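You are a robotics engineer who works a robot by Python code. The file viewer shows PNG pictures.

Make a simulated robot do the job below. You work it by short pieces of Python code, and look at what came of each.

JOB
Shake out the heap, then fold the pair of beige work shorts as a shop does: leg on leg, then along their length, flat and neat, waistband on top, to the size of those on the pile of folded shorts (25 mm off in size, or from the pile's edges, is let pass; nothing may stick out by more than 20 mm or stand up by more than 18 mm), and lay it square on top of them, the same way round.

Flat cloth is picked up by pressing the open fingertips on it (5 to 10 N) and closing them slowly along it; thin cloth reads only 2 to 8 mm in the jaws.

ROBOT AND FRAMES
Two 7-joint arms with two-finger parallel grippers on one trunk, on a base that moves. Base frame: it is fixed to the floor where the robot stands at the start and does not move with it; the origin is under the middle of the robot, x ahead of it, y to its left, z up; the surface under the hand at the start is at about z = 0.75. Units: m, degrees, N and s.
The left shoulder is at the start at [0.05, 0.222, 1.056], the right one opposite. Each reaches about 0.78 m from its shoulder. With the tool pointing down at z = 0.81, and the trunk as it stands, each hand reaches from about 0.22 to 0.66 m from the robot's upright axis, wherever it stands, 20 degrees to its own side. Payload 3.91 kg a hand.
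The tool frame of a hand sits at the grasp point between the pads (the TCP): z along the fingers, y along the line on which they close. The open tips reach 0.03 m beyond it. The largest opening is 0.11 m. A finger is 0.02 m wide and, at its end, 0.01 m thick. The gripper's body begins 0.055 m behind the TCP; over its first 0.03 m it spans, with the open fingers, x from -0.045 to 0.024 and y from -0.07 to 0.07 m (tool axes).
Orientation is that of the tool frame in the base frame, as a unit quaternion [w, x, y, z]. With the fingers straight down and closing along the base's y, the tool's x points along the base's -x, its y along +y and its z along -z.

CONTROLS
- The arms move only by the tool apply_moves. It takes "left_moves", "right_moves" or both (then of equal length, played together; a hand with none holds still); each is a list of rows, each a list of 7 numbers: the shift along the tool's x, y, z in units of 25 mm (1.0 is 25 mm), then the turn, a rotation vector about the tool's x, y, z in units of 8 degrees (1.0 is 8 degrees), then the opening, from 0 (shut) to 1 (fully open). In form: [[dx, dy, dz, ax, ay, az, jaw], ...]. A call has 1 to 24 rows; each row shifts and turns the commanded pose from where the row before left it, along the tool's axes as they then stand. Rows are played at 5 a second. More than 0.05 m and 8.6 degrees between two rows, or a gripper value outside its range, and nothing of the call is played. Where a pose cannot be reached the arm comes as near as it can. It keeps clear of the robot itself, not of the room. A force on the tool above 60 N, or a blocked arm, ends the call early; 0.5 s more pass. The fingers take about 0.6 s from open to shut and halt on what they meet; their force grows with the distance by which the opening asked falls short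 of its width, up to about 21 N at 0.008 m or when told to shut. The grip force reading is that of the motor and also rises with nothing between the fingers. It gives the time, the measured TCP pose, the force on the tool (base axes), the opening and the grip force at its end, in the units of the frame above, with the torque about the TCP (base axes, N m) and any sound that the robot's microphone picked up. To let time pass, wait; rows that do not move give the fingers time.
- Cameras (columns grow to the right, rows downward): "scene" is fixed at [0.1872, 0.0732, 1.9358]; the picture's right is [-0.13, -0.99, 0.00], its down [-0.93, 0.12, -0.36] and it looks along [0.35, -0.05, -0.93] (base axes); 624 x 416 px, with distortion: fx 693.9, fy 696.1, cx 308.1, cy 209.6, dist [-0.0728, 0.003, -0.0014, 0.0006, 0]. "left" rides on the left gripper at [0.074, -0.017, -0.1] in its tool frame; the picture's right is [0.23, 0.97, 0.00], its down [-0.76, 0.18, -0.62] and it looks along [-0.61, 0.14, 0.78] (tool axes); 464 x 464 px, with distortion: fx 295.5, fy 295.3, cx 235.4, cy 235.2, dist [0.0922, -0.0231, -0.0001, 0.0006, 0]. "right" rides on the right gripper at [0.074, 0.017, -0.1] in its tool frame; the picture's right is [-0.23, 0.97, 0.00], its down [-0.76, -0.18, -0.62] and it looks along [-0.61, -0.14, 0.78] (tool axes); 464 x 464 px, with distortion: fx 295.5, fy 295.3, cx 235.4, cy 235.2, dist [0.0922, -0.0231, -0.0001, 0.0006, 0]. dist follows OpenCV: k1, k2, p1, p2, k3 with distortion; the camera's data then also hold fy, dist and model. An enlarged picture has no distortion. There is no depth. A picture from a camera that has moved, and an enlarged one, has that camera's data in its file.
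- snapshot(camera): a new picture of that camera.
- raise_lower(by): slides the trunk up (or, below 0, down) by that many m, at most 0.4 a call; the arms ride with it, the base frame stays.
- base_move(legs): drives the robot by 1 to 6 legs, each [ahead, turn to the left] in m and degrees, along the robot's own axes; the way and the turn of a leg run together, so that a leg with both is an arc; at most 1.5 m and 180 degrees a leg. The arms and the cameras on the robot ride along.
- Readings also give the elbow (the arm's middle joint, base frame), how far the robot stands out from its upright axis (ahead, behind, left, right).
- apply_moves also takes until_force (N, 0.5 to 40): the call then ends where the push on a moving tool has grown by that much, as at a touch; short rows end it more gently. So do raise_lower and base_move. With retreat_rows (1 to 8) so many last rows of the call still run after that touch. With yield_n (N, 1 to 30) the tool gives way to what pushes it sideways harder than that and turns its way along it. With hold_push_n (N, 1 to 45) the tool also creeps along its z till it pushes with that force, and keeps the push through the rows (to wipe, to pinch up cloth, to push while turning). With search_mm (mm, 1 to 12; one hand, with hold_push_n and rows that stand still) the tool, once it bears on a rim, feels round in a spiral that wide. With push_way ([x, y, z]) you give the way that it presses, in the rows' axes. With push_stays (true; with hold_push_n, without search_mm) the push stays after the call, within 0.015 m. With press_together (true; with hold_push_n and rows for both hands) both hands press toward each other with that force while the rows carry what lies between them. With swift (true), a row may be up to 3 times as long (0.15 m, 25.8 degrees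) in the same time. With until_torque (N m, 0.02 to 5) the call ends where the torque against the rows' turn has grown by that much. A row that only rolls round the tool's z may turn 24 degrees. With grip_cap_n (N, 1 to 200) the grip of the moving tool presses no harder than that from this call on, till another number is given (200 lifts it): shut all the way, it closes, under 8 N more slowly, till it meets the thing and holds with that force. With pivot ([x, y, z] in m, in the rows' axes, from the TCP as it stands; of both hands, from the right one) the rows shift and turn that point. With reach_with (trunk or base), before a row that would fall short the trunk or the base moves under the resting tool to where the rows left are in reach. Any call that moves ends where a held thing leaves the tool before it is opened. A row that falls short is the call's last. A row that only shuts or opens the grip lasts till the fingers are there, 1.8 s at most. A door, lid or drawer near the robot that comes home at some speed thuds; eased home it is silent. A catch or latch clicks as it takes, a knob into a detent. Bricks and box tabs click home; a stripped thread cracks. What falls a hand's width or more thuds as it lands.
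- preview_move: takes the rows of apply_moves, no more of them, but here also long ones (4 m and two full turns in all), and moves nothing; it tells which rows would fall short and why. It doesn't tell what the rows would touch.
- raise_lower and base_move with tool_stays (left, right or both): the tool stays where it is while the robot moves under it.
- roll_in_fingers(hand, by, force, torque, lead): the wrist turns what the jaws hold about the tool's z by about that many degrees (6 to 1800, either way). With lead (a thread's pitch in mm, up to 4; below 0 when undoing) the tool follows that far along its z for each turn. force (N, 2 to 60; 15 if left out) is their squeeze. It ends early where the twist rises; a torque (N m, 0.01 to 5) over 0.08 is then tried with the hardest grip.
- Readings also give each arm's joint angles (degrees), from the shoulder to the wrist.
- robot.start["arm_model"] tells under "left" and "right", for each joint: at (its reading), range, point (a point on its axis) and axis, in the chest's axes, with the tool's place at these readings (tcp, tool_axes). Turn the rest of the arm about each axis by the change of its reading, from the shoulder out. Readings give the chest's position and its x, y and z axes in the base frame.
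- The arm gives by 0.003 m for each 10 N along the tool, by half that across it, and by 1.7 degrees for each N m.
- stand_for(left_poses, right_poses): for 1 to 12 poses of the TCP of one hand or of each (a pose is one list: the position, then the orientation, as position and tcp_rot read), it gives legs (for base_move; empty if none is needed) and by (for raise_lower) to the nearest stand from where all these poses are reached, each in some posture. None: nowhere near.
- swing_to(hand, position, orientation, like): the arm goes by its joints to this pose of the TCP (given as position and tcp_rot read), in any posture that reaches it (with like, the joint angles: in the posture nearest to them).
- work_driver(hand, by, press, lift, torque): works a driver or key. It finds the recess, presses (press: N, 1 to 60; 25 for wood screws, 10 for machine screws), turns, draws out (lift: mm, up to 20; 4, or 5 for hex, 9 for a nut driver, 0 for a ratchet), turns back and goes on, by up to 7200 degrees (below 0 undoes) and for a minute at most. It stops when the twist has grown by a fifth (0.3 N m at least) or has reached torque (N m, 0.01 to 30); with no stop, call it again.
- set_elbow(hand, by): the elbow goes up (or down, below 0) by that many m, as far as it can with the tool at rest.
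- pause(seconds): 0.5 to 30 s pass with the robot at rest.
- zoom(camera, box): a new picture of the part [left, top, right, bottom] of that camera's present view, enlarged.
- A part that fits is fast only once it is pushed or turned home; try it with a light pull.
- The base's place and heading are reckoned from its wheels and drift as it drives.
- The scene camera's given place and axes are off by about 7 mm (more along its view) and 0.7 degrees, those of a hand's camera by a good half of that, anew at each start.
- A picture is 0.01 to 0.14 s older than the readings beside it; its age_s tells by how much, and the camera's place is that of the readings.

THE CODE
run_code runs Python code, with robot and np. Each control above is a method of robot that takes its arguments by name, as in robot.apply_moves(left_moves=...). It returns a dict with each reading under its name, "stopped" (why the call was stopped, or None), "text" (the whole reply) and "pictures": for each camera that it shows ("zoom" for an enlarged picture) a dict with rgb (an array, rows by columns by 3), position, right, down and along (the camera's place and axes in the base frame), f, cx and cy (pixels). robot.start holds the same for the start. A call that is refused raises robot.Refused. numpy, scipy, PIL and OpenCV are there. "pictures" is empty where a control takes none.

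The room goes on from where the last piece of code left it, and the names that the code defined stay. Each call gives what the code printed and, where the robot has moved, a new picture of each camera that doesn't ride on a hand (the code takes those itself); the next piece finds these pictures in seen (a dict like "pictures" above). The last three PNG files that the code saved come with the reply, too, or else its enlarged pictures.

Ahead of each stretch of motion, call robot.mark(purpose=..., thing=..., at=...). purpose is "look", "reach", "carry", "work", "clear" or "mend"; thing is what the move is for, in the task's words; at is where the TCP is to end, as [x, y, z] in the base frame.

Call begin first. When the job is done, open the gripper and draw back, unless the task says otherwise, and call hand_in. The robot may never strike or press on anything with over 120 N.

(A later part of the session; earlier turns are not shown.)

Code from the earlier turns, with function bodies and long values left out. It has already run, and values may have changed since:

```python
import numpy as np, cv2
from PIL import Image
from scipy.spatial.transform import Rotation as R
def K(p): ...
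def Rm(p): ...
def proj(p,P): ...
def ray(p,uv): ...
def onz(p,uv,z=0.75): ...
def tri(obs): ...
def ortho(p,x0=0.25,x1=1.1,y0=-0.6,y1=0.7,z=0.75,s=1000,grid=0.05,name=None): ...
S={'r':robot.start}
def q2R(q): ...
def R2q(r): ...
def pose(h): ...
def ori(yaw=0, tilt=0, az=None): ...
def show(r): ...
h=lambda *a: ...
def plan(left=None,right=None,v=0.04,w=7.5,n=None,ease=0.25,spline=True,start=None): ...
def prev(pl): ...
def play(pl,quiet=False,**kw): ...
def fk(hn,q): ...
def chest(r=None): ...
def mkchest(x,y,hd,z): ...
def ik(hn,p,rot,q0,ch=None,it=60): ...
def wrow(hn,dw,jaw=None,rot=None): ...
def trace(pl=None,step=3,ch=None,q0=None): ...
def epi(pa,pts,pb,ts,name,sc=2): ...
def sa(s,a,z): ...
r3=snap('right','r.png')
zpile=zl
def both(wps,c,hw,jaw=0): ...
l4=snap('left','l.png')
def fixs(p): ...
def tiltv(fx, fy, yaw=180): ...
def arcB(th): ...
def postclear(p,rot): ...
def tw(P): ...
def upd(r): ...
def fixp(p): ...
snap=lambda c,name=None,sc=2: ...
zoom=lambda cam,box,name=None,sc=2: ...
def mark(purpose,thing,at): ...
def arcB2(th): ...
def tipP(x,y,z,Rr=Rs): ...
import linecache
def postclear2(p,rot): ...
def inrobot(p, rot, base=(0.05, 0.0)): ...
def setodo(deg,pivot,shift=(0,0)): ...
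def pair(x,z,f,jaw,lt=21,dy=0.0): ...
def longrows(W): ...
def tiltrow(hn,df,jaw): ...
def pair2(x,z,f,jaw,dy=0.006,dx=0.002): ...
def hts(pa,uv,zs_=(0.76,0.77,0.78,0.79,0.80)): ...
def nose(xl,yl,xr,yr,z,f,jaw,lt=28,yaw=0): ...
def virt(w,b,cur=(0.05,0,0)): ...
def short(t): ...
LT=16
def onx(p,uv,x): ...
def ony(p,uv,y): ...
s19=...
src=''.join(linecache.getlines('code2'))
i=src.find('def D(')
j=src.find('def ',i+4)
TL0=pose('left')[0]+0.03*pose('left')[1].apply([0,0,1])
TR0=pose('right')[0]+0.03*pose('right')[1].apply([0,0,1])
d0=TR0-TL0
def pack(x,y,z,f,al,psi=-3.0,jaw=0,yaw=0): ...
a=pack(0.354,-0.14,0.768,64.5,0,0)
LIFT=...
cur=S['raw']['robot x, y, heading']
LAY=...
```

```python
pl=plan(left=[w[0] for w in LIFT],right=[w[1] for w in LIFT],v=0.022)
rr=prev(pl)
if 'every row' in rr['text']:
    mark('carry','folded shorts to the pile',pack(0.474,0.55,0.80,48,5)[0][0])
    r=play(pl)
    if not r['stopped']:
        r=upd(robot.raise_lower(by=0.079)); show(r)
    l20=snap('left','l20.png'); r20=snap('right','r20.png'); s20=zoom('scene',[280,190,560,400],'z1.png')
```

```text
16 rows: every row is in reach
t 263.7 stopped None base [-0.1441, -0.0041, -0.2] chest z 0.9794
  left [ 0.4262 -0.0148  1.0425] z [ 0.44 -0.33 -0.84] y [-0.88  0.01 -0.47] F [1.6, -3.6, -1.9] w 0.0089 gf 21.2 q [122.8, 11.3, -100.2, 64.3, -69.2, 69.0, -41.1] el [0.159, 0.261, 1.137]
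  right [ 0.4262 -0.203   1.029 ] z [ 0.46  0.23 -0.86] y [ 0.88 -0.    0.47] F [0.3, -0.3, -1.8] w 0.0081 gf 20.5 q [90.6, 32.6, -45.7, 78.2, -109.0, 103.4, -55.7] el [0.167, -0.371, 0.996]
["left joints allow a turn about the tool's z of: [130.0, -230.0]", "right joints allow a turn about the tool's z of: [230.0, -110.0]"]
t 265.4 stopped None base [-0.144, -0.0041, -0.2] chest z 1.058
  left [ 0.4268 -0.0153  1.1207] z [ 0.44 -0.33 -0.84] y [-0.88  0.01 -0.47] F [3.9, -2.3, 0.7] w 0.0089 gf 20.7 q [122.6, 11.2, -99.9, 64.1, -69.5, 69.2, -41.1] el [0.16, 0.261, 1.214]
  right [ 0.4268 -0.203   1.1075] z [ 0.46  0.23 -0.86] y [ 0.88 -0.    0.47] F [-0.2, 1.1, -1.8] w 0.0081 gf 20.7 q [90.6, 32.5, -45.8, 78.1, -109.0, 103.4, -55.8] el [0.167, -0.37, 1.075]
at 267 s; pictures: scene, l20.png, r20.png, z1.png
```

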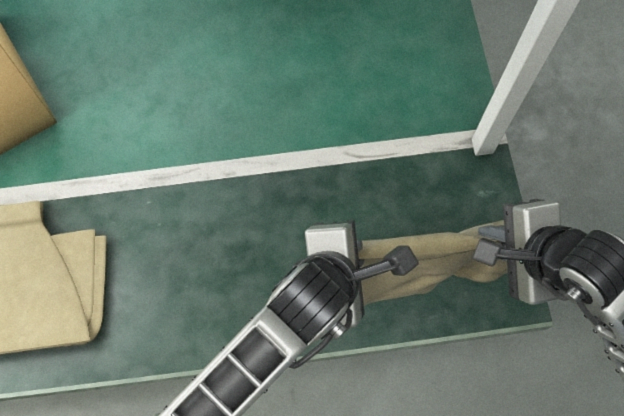

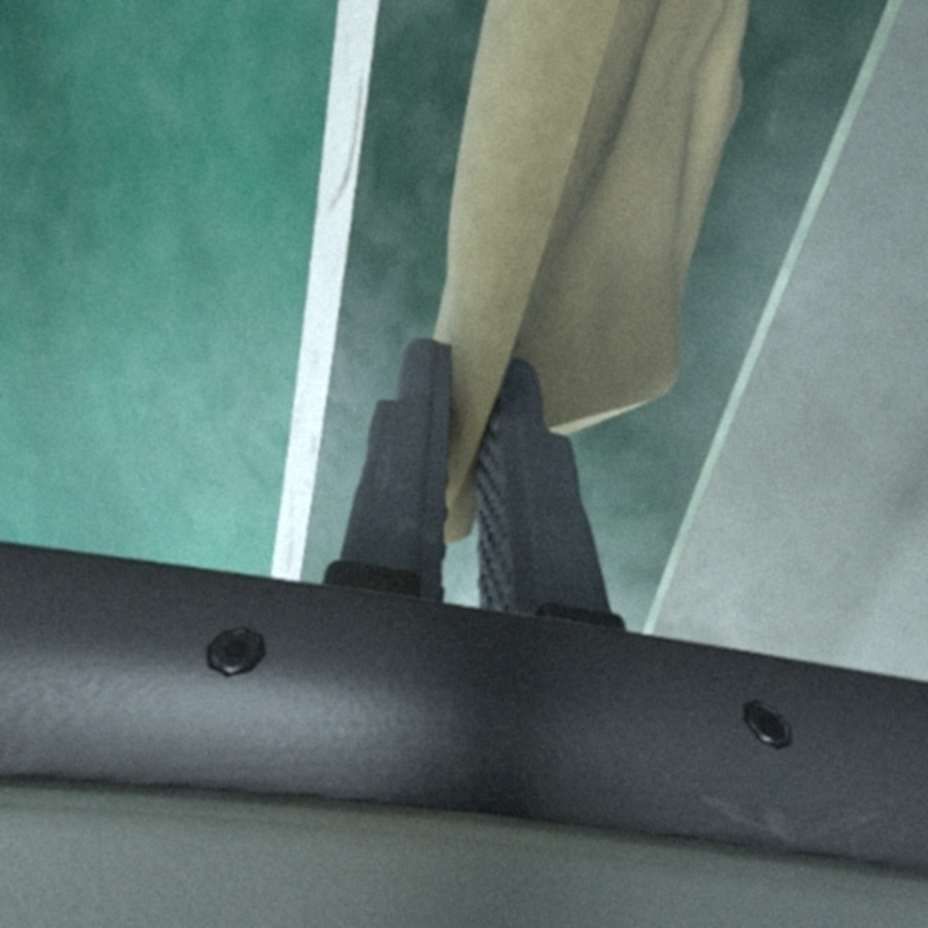

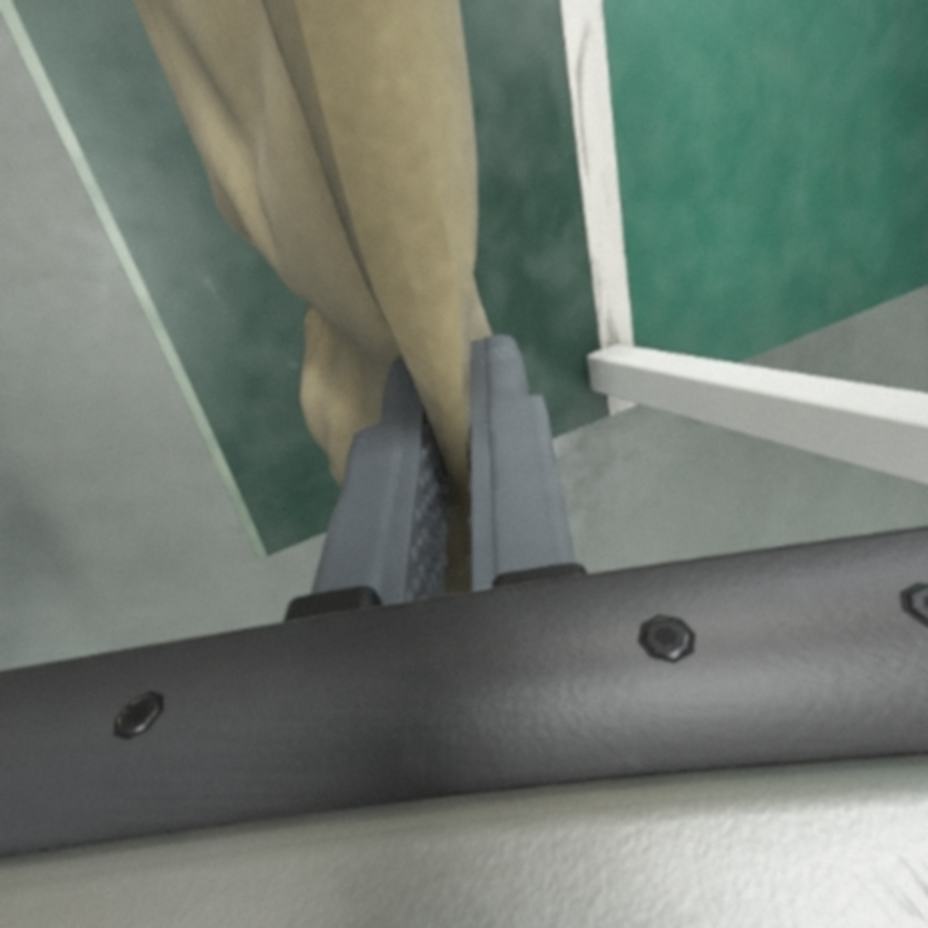

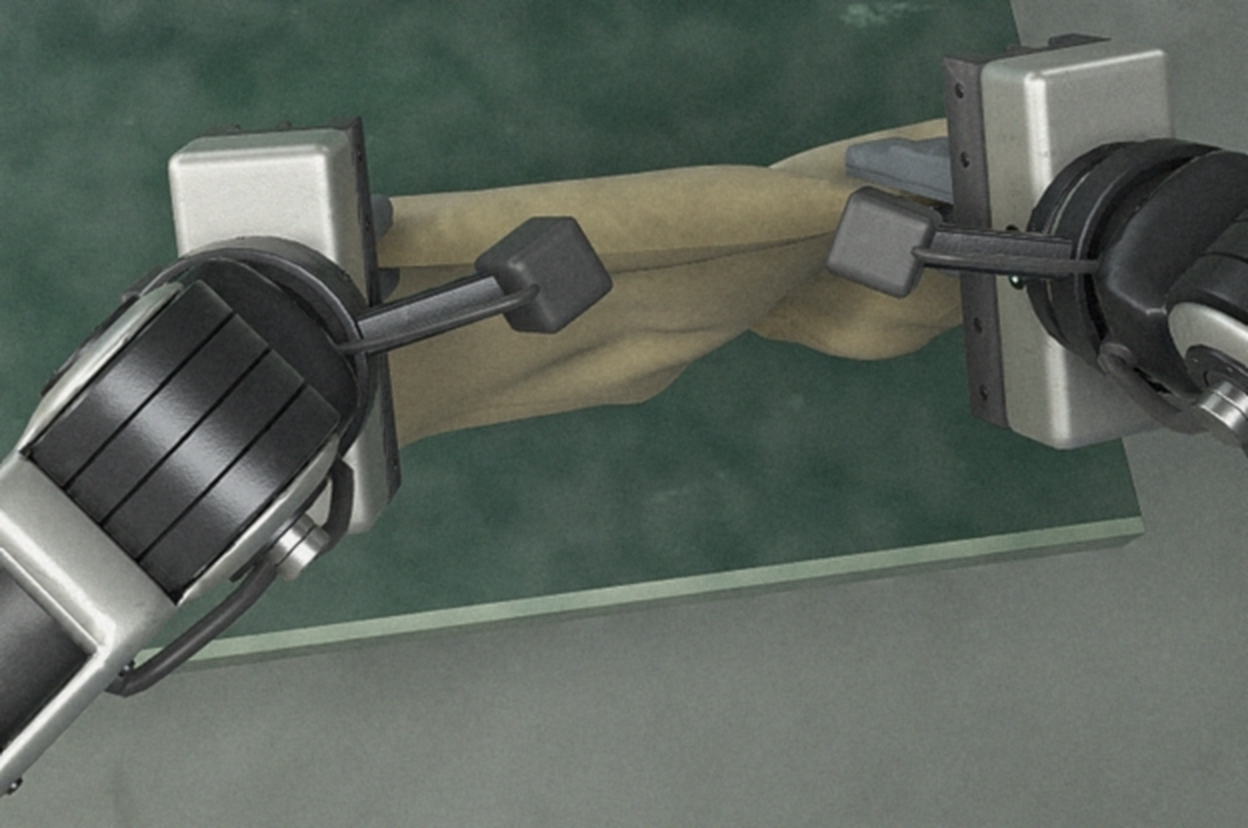

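```python
r=upd(robot.base_move(legs=[[0.05,65],[0.315,0],[0.05,-55]])); show(r); print(r['text'][-330:])
l21=snap('left','l21.png'); r21=snap('right','r21.png'); s21=snap('scene','s21.png')
```

```text
t 274.9 stopped None base [0.0662, 0.3462, 10.5] chest z 1.058
  left [0.6275 0.4347 1.1212] z [ 0.49 -0.24 -0.84] y [-0.87 -0.15 -0.47] F [2.7, -2.4, -2.6] w 0.0078 gf 19.6 q [122.5, 11.3, -99.8, 64.1, -69.5, 69.4, -41.2] el [0.317, 0.659, 1.214]
  right [0.6615 0.2499 1.1079] z [ 0.41  0.3  -0.86] y [0.87 0.15 0.47] F [0.1, 1.0, -2.7] w 0.0081 gf 21.5 q [90.8, 32.5, -45.8, 77.9, -108.8, 103.5, -55.6] el [0.436, 0.039, 1.076]
 [90.8, 32.5, -45.8, 77.9, -108.8, 103.5, -55.6]
right_elbow: [0.436, 0.039, 1.076]
trunk travel left (down, up): [-0.3, 0.182]
robot x, y, heading: [0.0662, 0.3462, 10.5]
stands out: [0.6, 0.29, 0.33, 0.44]
chest position: [0.0669, 0.348, 1.058]
chest axes: [[0.9839, 0.1787, -0.0001], [-0.1787, 0.9839, 0.0], [0.0001, 0.0, 1.0]]
at 277 s; pictures: scene, l21.png, r21.png, s21.png
```

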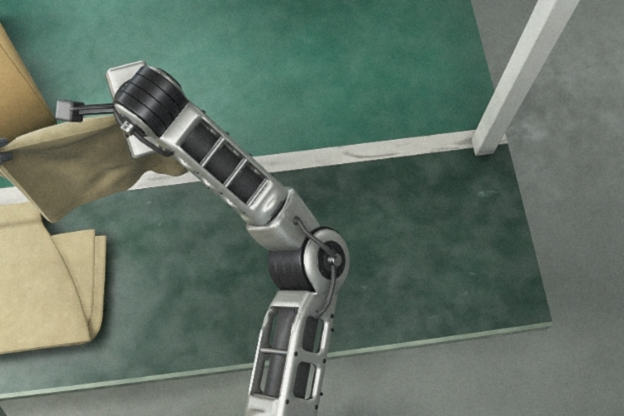

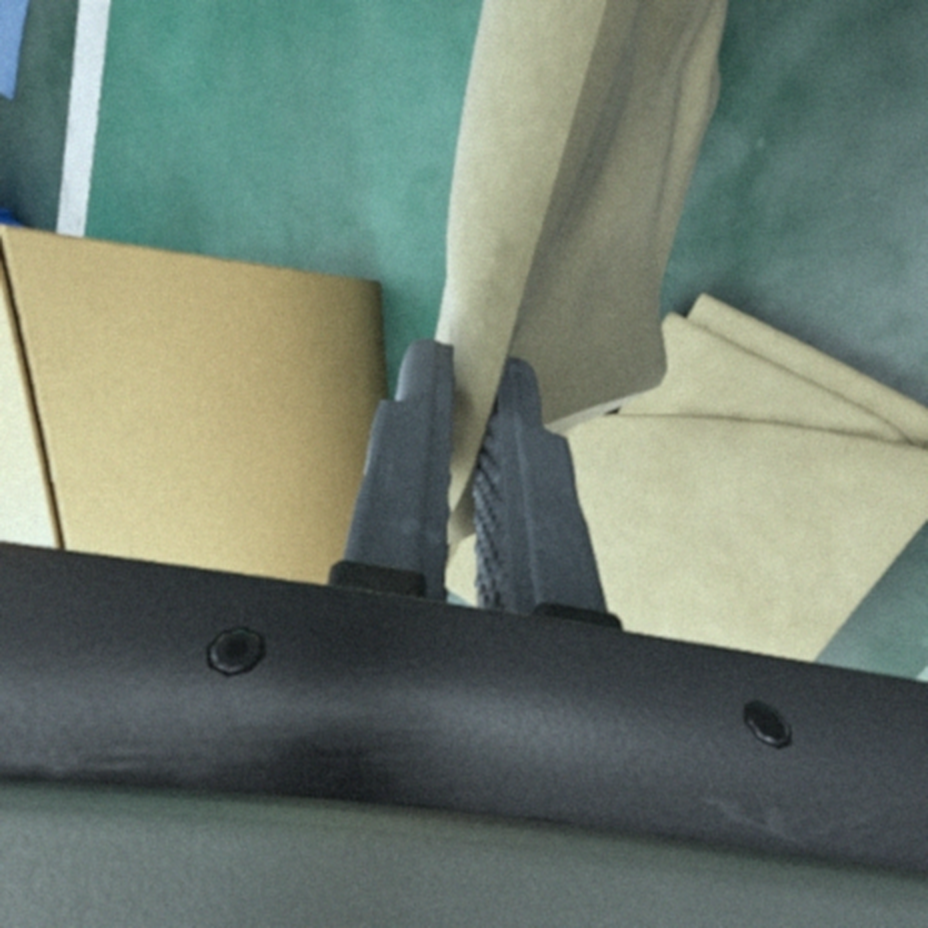

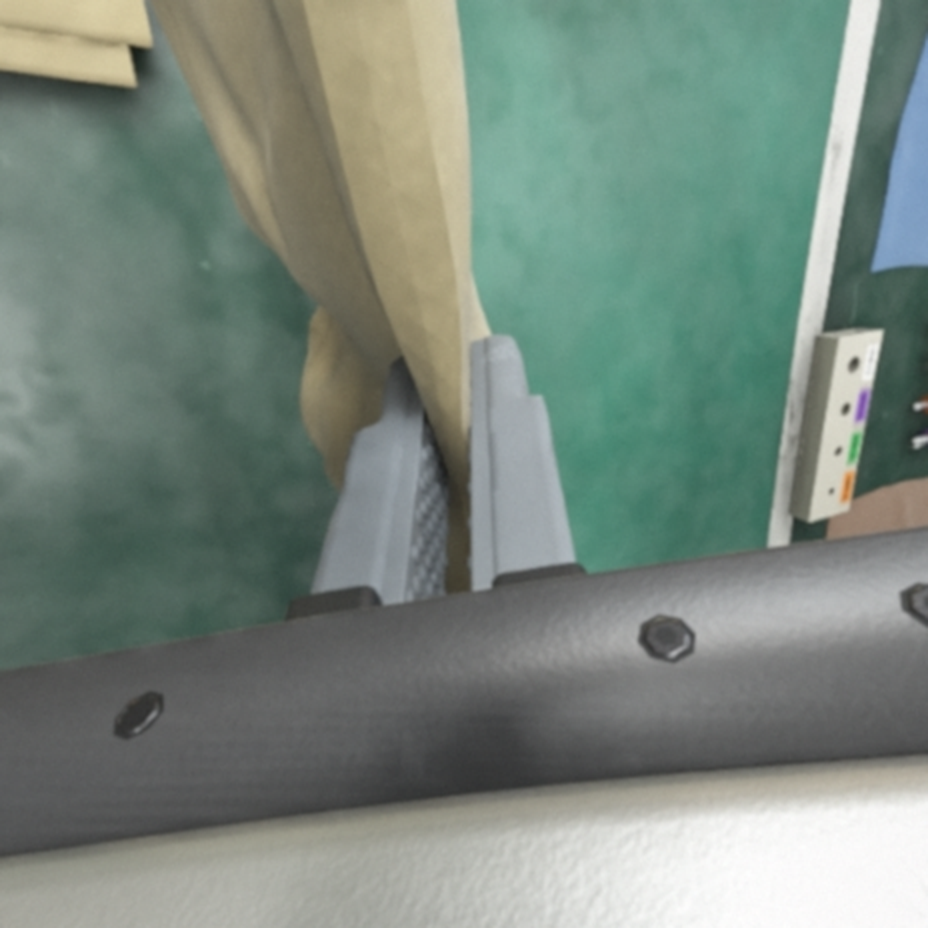

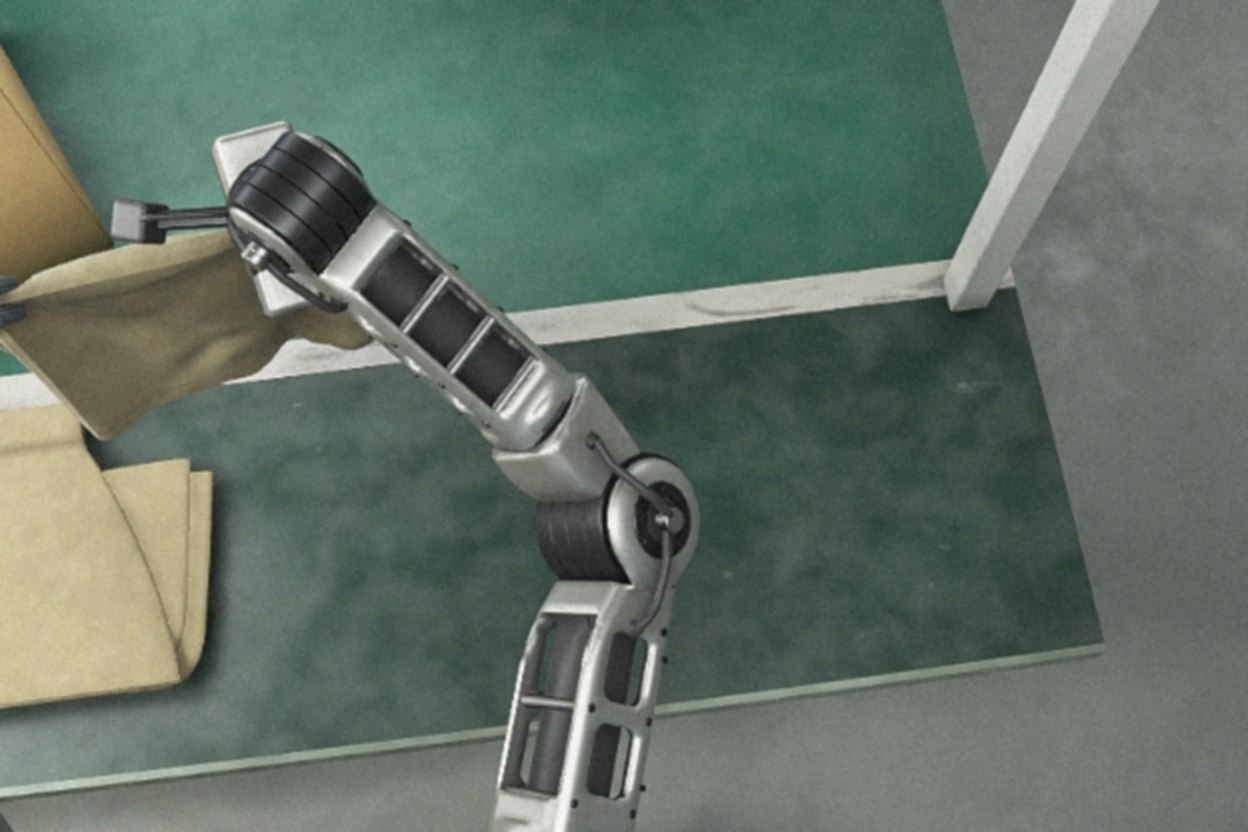

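```python
zs=zoom('scene',[0,190,150,370],'z1.png')
zl=zoom('left',[290,120,464,350],'z2.png')
print('top hem corner',tri([(l21,h(670,313)),(r21,h(152,46))]),'low',tri([(l21,h(703,294)),(r21,h(136,86))]))
for z in(0.768,0.776,0.784):
    print(z,'scene',np.round(onz(s21,[h(189,459),h(213,472)],z),4).tolist(),'L',np.round(onz(l21,[h(670,313),h(703,294)],z),4).tolist(),'R',np.round(onz(r21,[h(152,46),h(136,86)],z),4).tolist())
print('far stripe L',np.round(onz(l21,[h(110,3),h(85,232)],0.75),3).tolist(),'R',np.round(onz(r21,[h(850,3),h(769,542)],0.75),3).tolist())
print('nose L',np.round(onz(l21,[h(925,522),h(815,660)],0.775),3).tolist(),'scene',np.round(onz(s21,[h(5,706),h(175,684)],0.775),3).tolist())
print('carton foot L',np.round(onz(l21,[h(381,283)],0.75),3),'scene',np.round(onz(s21,[h(112,243)],0.75),3))
```

```text
top hem corner (array([0.63063054, 0.39957592, 0.77750312]), [array([2.2, 0.3]), array([ 2.7, -0.7])]) low (array([0.61744533, 0.38071907, 0.7767185 ]), [array([2.1, 0.2]), array([ 2.4, -0.6])])
0.768 scene [[0.6366, 0.4008, 0.768], [0.6215, 0.3796, 0.768]] L [[0.6344, 0.4006, 0.768], [0.6205, 0.3812, 0.768]] R [[0.628, 0.4011, 0.768], [0.6149, 0.3818, 0.768]]
0.776 scene [[0.6335, 0.3985, 0.776], [0.6185, 0.3775, 0.776]] L [[0.6337, 0.4004, 0.776], [0.62, 0.3814, 0.776]] R [[0.6278, 0.3991, 0.776], [0.6149, 0.3802, 0.776]]
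0.784 scene [[0.6305, 0.3963, 0.784], [0.6155, 0.3754, 0.784]] L [[0.633, 0.4002, 0.784], [0.6196, 0.3815, 0.784]] R [[0.6275, 0.3971, 0.784], [0.6149, 0.3785, 0.784]]
far stripe L [[1.224, 0.359, 0.75], [1.226, 0.567, 0.75]] R [[1.208, 0.458, 0.75], [1.208, -0.082, 0.75]]
nose L [[0.432, 0.458, 0.775], [0.431, 0.578, 0.775]] scene [[0.434, 0.563, 0.775], [0.434, 0.417, 0.775]]
carton foot L [[0.875 0.474 0.75 ]] scene [[0.876 0.476 0.75 ]]
at 277 s; pictures: z1.png, z2.png
```

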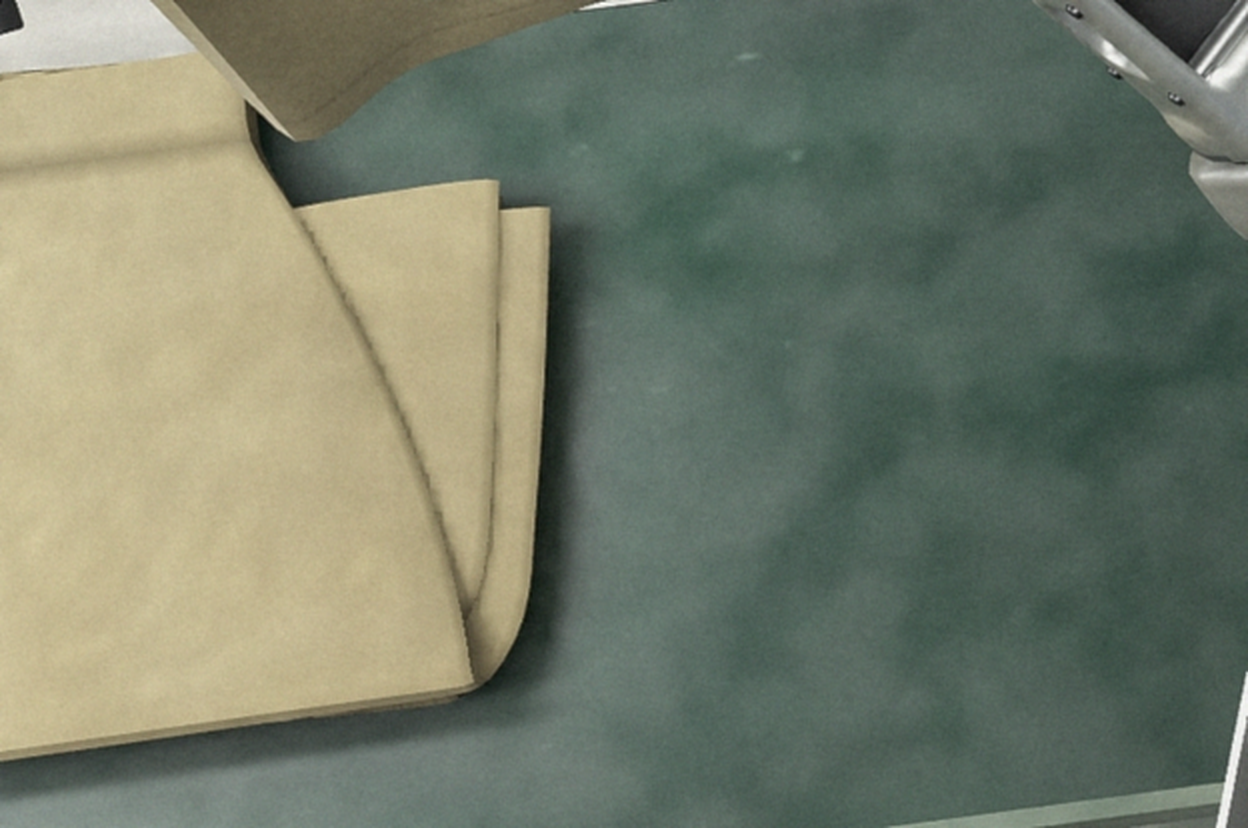

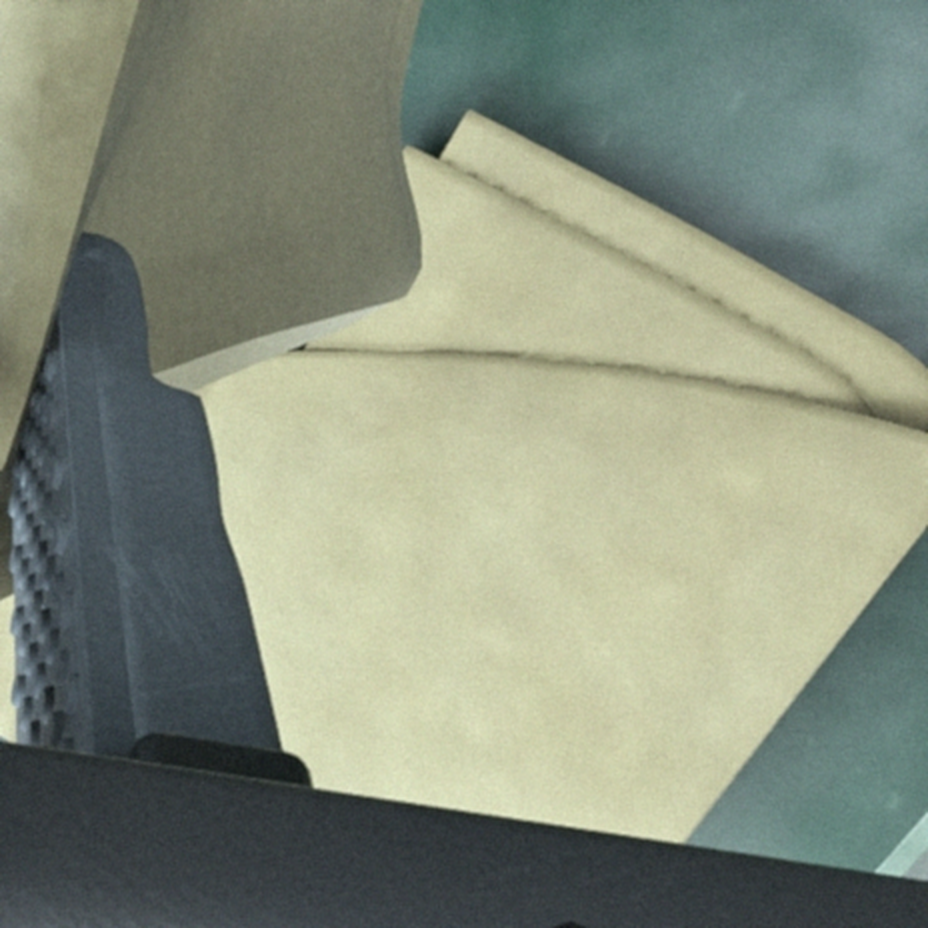

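```python
print('junction1',tri([(zs,h(300,210)),(zl,h(305,347))]))
print('junction2',tri([(zs,h(465,615)),(zl,h(872,412))]))
print('hem corner low',tri([(zs,h(549,207)),(zl,h(470,111))]),'up',tri([(zs,h(497,181)),(zl,h(405,147))]))
print('hanging inner hem corner',tri([(zs,h(298,140)),(zl,h(410,293))]))
for hn in('left','right'):
    p,rot=pose(hn); print(hn,'tip',np.round(p+0.03*rot.apply([0,0,1]),4))
for z in(0.78,0.79): print(z,'nose',np.round(onz(zs,[h(5,749),h(470,684)],z),3).tolist(),'waist',np.round(onz(zs,[h(5,75),h(195,55),h(247,110)],z-0.008),3).tolist())
```

```text
junction1 (array([0.63429518, 0.4792475 , 0.7656009 ]), [array([-1.4,  0.8]), array([ 0. , -1.5])])
junction2 (array([0.46353398, 0.41633867, 0.77136801]), [array([-1. ,  0.6]), array([ 0.1, -1.2])])
hem corner low (array([0.6209099 , 0.38067937, 0.76957841]), [array([-0.7,  0.8]), array([-0.3, -1.2])]) up (array([0.63465325, 0.40015261, 0.76994298]), [array([-0.3,  0.4]), array([-0.1, -0.5])])
hanging inner hem corner (array([0.60421642, 0.42804298, 0.91278353]), [array([-0.3,  0.2]), array([-0. , -0.5])])
left tip [0.6422 0.4274 1.0961]
right tip [0.6739 0.259  1.0821]
0.78 nose [[0.435, 0.581, 0.78], [0.436, 0.412, 0.78]] waist [[0.705, 0.592, 0.772], [0.703, 0.517, 0.772], [0.677, 0.497, 0.772]]
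0.79 nose [[0.433, 0.576, 0.79], [0.434, 0.409, 0.79]] waist [[0.7, 0.587, 0.782], [0.699, 0.513, 0.782], [0.673, 0.493, 0.782]]
at 277 s; pictures: none, as the robot has not moved
```

```python
zs2=zoom('scene',[0,80,220,240])
zl2=zoom('left',[200,0,464,300])
fw=np.array([np.cos(np.radians(10.4)),np.sin(np.radians(10.4)),0]); lf=np.array([-fw[1],fw[0],0])
Mn=(np.array([0.6422,0.4274,1.0961])+[0.6739,0.259,1.0821])/2
for pic,nm in((zs2,'z1.png'),(zl2,'z2.png'),(r21,'z3.png')):
    im=cv2.resize(pic['rgb'],None,fx=2,fy=2,interpolation=cv2.INTER_CUBIC)
    for off,c in((-0.04,(255,0,0)),(-0.02,(255,128,0)),(0,(255,255,0)),(0.02,(0,255,0)),(0.04,(0,255,255)),(0.06,(0,0,255))):
        P=np.array([Mn+off*fw+s_*lf-[0,0,0.225] for s_ in np.linspace(0.125,-0.065,12)])
        u=(proj(pic,P)+0.25)*2
        cv2.polylines(im,[u.astype(np.int32)],False,c,1)
    Image.fromarray(im).save(nm)
```

```text
at 277 s; pictures: z1.png, z2.png, z3.png
```

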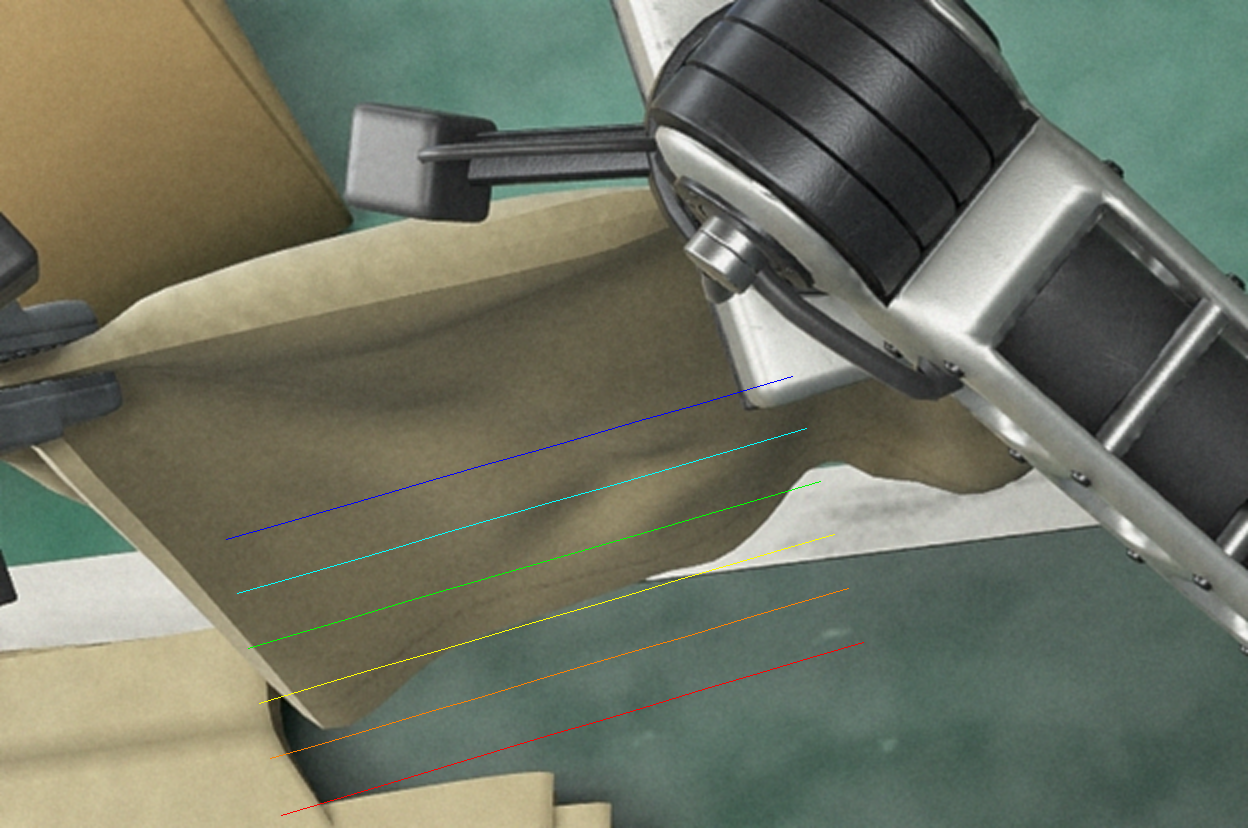

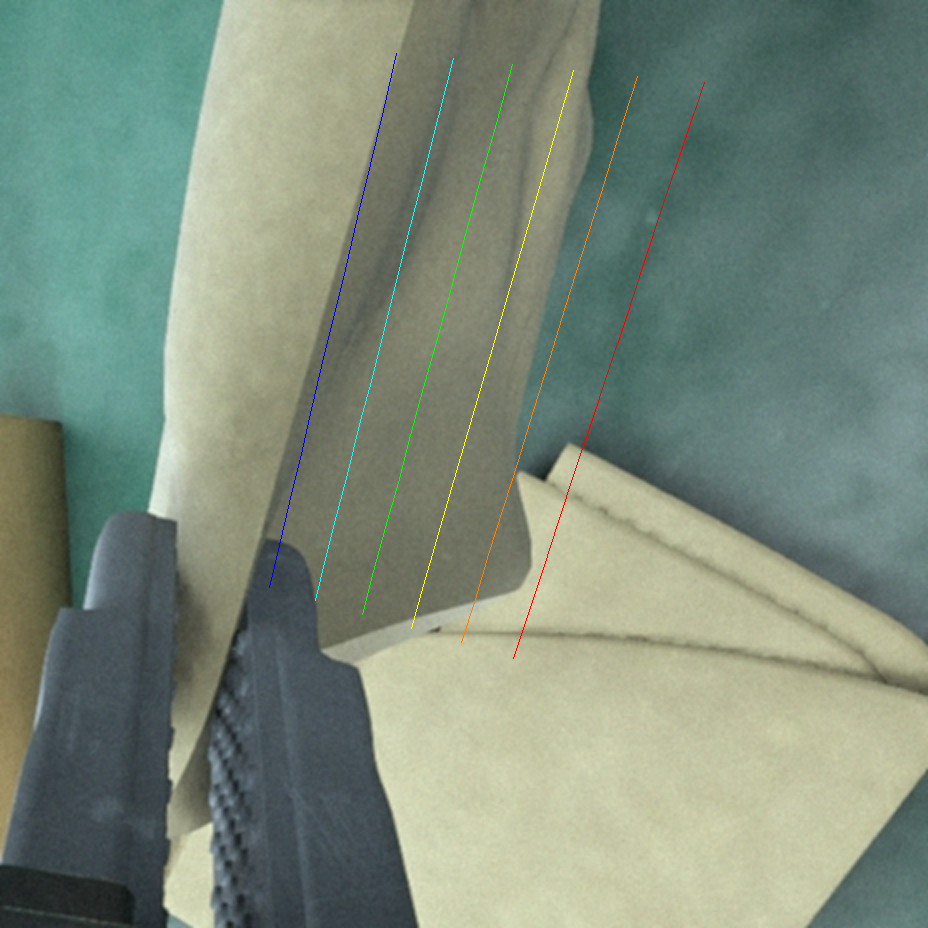

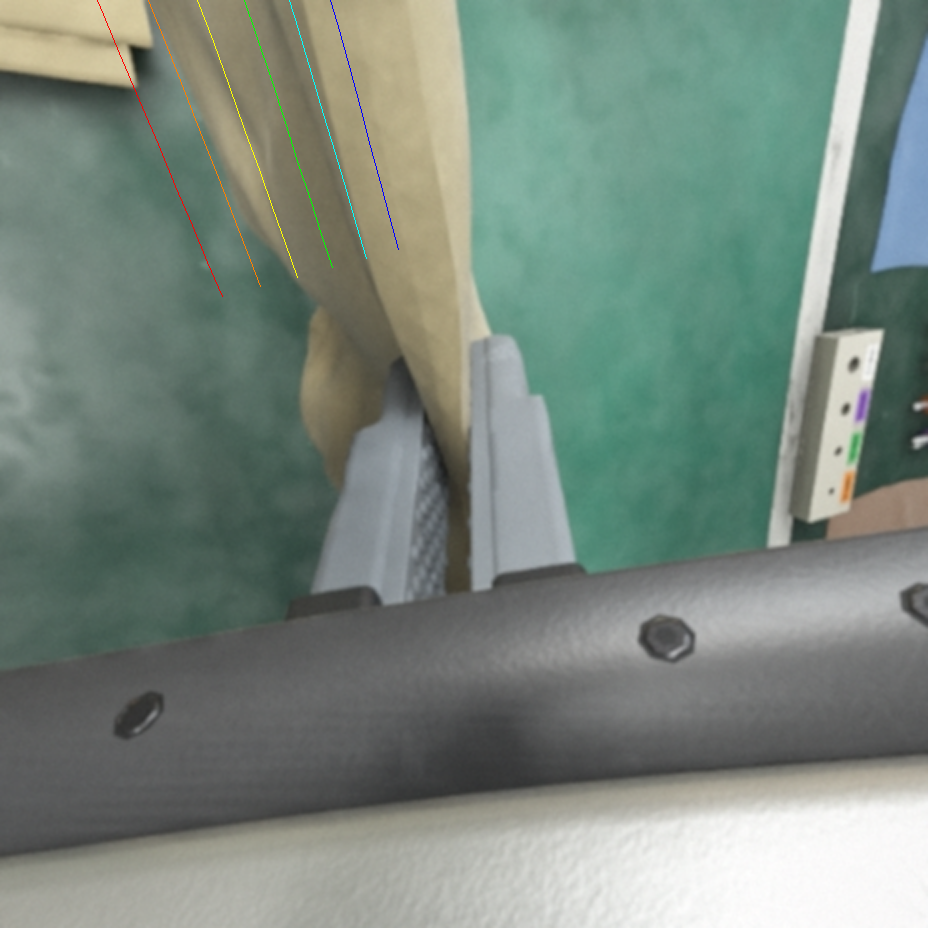

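```python
print('carton foot',np.round(onz(s21,[h(112,243),h(55,275),h(3,303)],0.75),3).tolist())
MY=0.545
LAY=[pack(0.71,0.46,1.07,38,88,yaw=4),pack(0.755,MY,1.02,47,86),pack(0.752,MY,0.985,48,85),pack(0.735,MY,0.953,48,82),pack(0.65,MY,0.942,44,70),pack(0.58,MY,0.915,42,55),pack(0.52,MY,0.865,44,40),pack(0.474,MY,0.80,48,5),pack(0.43,MY,0.805,46,0,jaw=0.4)]
print(short(robot.preview_move(**longrows(LAY))['text']))
pl=plan(left=[w[0] for w in LAY[:2]],right=[w[1] for w in LAY[:2]],v=0.022)
rr=prev(pl)
if 'every row' in rr['text']:
    r=play(pl)
    l22=snap('left','l22.png'); r22=snap('right','r22.png'); s22=zoom('scene',[0,60,240,330],'z1.png')
```

```text
carton foot [[0.876, 0.476, 0.75], [0.849, 0.532, 0.75], [0.826, 0.582, 0.75]]
OK
14 rows: every row is in reach
t 280.7 stopped None base [0.0663, 0.3462, 10.5] chest z 1.058
  left [0.7339 0.64   1.0466] z [ 0.69 -0.32 -0.65] y [-0.68 -0.   -0.73] F [0.7, -1.9, -1.8] w 0.0078 gf 18.9 q [102.5, 26.4, -92.0, 47.5, -70.7, 52.1, -90.5] el [0.321, 0.736, 1.117]
  right [0.734  0.4526 1.0318] z [ 0.71  0.22 -0.67] y [0.68 0.   0.73] F [0.2, -0.7, -0.2] w 0.0078 gf 20.4 q [88.5, 4.9, -63.6, 58.8, -137.8, 75.0, -36.8] el [0.45, 0.184, 1.059]
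["left joints allow a turn about the tool's z of: [80.0, -280.0]", "right joints allow a turn about the tool's z of: [220.0, -140.0]"]
at 282 s; pictures: scene, l22.png, r22.png, z1.png
```

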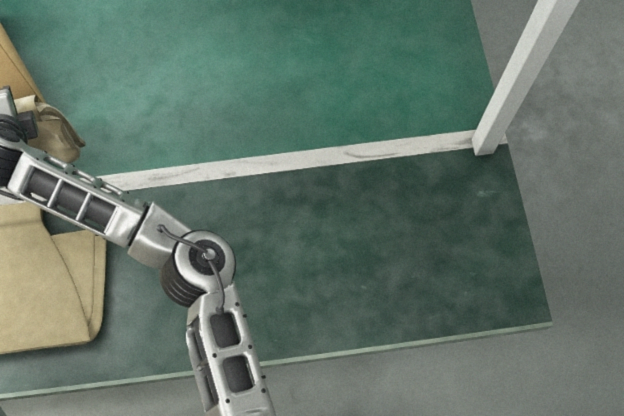

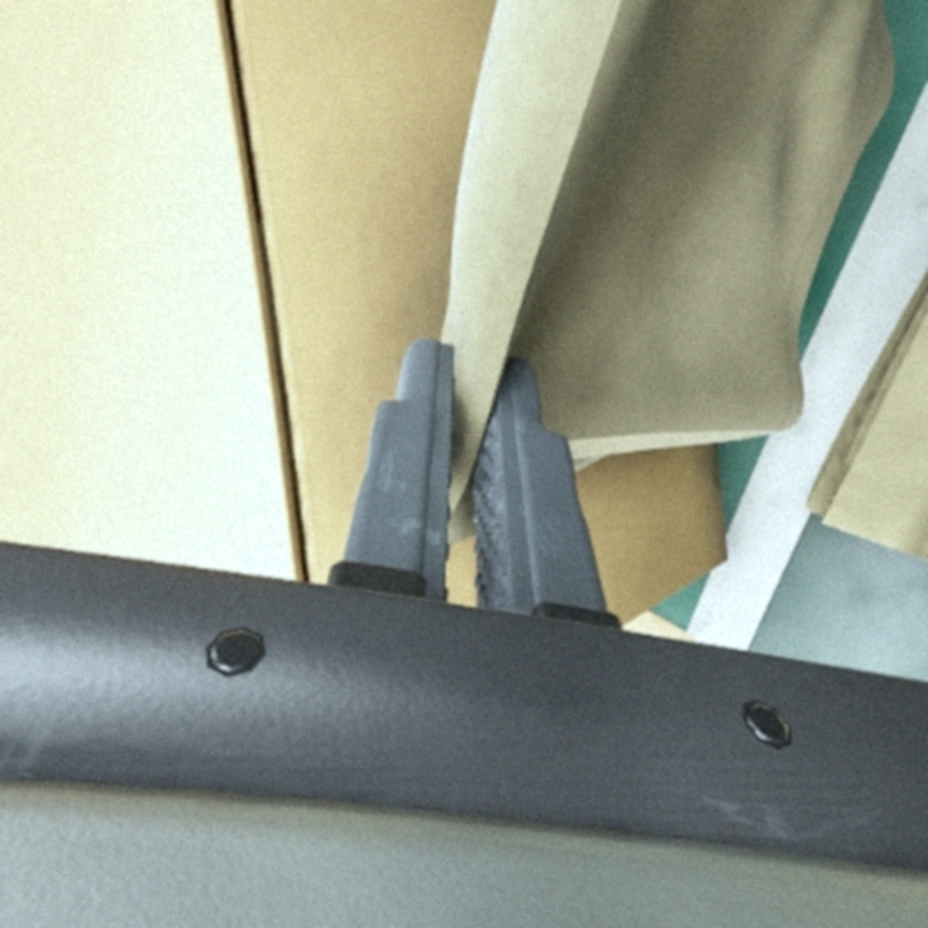

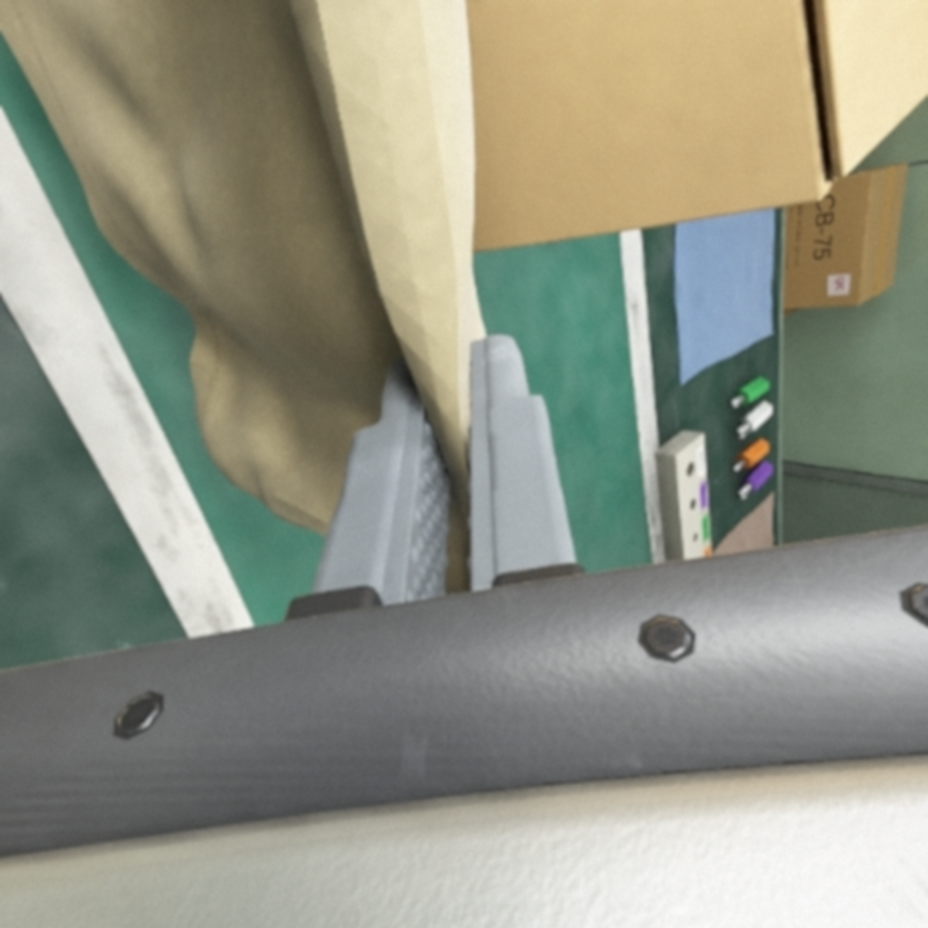

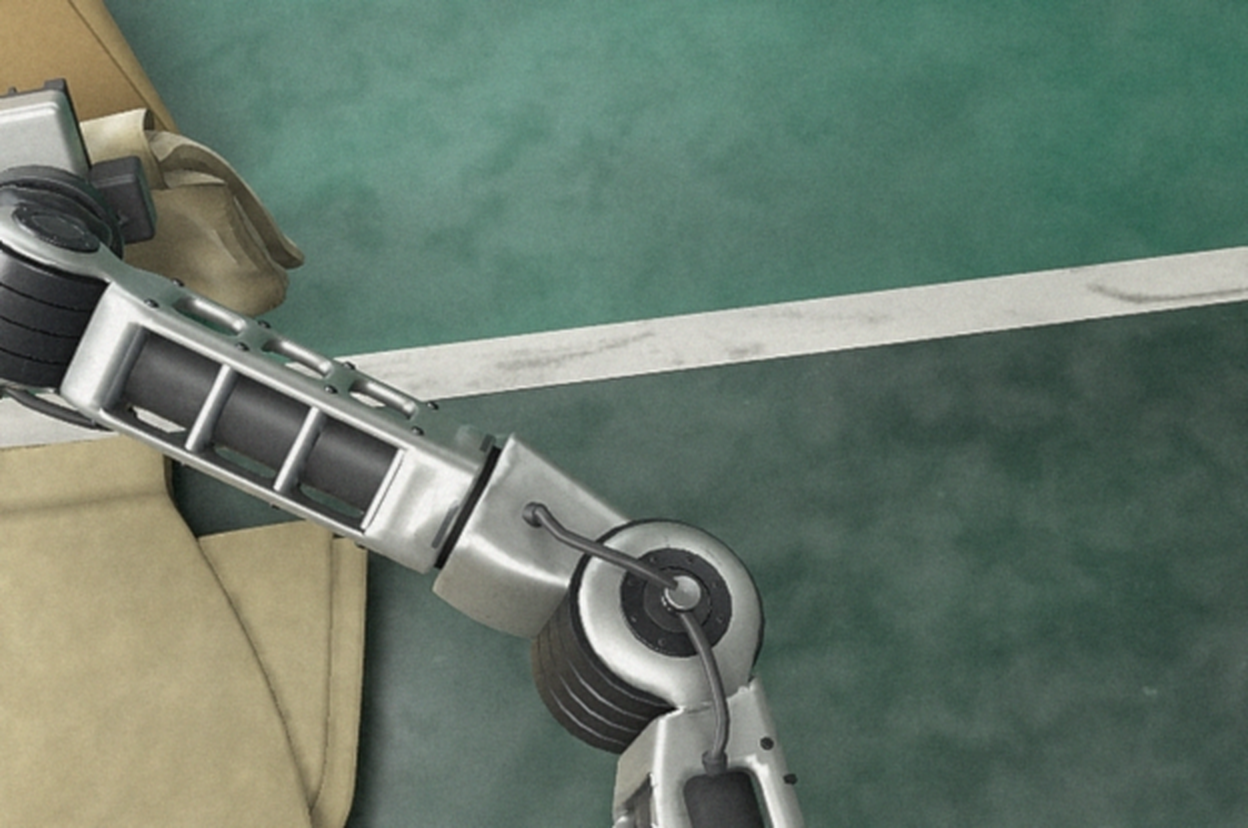

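```python
print('pile far-left corner top',[np.round(onz(l22,[h(822,523),h(925,558),h(925,300)],z),4).tolist() for z in(0.768,0.778)])
print('pile far-left corner low',np.round(onz(l22,[h(807,508),h(925,272)],0.755),4).tolist())
print('stripe',np.round(onz(l22,[h(750,648),h(800,535),h(692,635),h(925,85)],0.75),4).tolist())
print('carton foot',np.round(onz(l22,[h(727,560),h(716,450)],0.75),3).tolist())
print('hem left corner',[np.round(onz(l22,h(797,425),z),3).tolist() for z in(0.84,0.85,0.86)])
print('hem mid',[np.round(onz(l22,[h(800,330),h(850,190),h(890,70)],z),3).tolist() for z in(0.845,)])
print('hem R',np.round(onz(r22,[h(5,40),h(100,230),h(190,310),h(205,440),h(320,530)],0.84),3).tolist())
print('scene corners',[np.round(onz(s22,[h(302,260),h(286,295),h(250,318)],z),3).tolist() for z in(0.83,0.84,0.85)])
zs=zoom('scene',[10,80,130,170],'z2.png')
```

```text
pile far-left corner top [[[0.7034, 0.6941, 0.768], [0.6585, 0.6918, 0.768], [0.7053, 0.5752, 0.768]], [[0.7021, 0.6916, 0.778], [0.6585, 0.6893, 0.778], [0.704, 0.5759, 0.778]]]
pile far-left corner low [[0.7146, 0.6923, 0.755], [0.7121, 0.5618, 0.755]]
stripe [[0.7128, 0.7905, 0.75], [0.7129, 0.71, 0.75], [0.7464, 0.8031, 0.75], [0.7473, 0.4809, 0.75]]
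carton foot [[0.744, 0.744, 0.75], [0.774, 0.679, 0.75]]
hem left corner [[[0.719, 0.639, 0.84]], [[0.717, 0.638, 0.85]], [[0.715, 0.636, 0.86]]]
hem mid [[[0.732, 0.6, 0.845], [0.735, 0.546, 0.845], [0.739, 0.505, 0.845]]]
hem R [[0.734, 0.575, 0.84], [0.735, 0.515, 0.84], [0.754, 0.48, 0.84], [0.737, 0.425, 0.84], [0.771, 0.355, 0.84]]
scene corners [[[0.776, 0.396, 0.83], [0.754, 0.406, 0.83], [0.742, 0.427, 0.83]], [[0.77, 0.394, 0.84], [0.749, 0.403, 0.84], [0.737, 0.424, 0.84]], [[0.765, 0.391, 0.85], [0.744, 0.4, 0.85], [0.732, 0.421, 0.85]]]
at 282 s; pictures: z2.png
```

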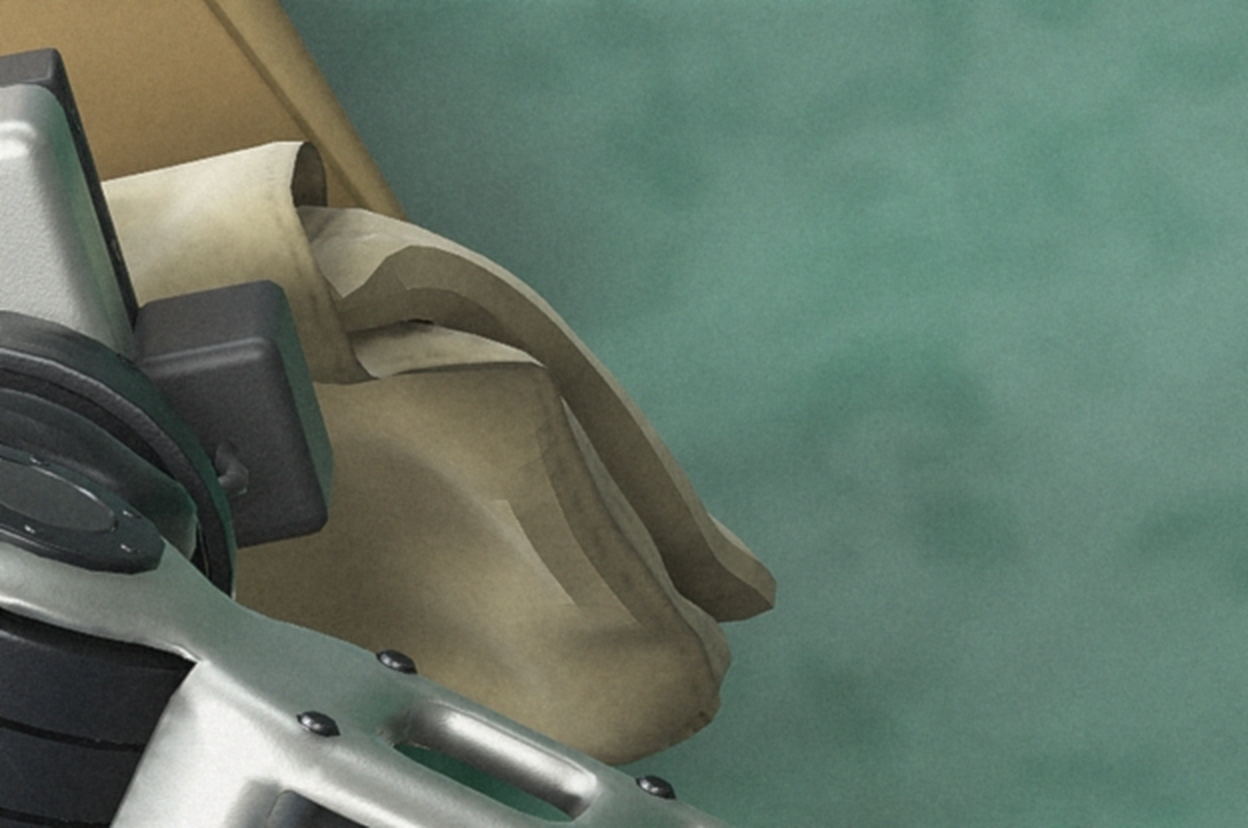

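```python
MY=0.551
W=[pack(0.753,MY-0.001,0.975,48,86),pack(0.748,MY,0.952,48,85),pack(0.73,MY,0.944,48,83),pack(0.675,MY,0.943,46,76)]
pl=plan(left=[w[0] for w in W],right=[w[1] for w in W],v=0.016)
rr=prev(pl)
if 'every row' in rr['text']:
    r=play(pl)
    l23=snap('left','l23.png'); r23=snap('right','r23.png'); s23=zoom('scene',[0,100,180,280],'z1.png')
```

```text
11 rows: every row is in reach
t 284.8 stopped None base [0.0663, 0.3462, 10.5] chest z 1.0578
  left [0.6529 0.6463 0.9693] z [ 0.68 -0.33 -0.65] y [-0.69 -0.   -0.72] F [3.0, -6.5, -2.2] w 0.0078 gf 19.3 q [101.7, 46.2, -101.3, 82.3, -80.6, 39.2, -73.7] el [0.254, 0.812, 1.099]
  right [0.657  0.4582 0.9554] z [ 0.7   0.23 -0.67] y [ 0.69 -0.    0.72] F [1.5, 1.2, -1.6] w 0.0078 gf 20.5 q [76.8, 11.6, -67.1, 84.6, -145.9, 81.9, -21.3] el [0.448, 0.149, 0.998]
["left joints allow a turn about the tool's z of: [90.0, -280.0]", "right joints allow a turn about the tool's z of: [210.0, -170.0]"]
at 285 s; pictures: scene, l23.png, r23.png, z1.png
```

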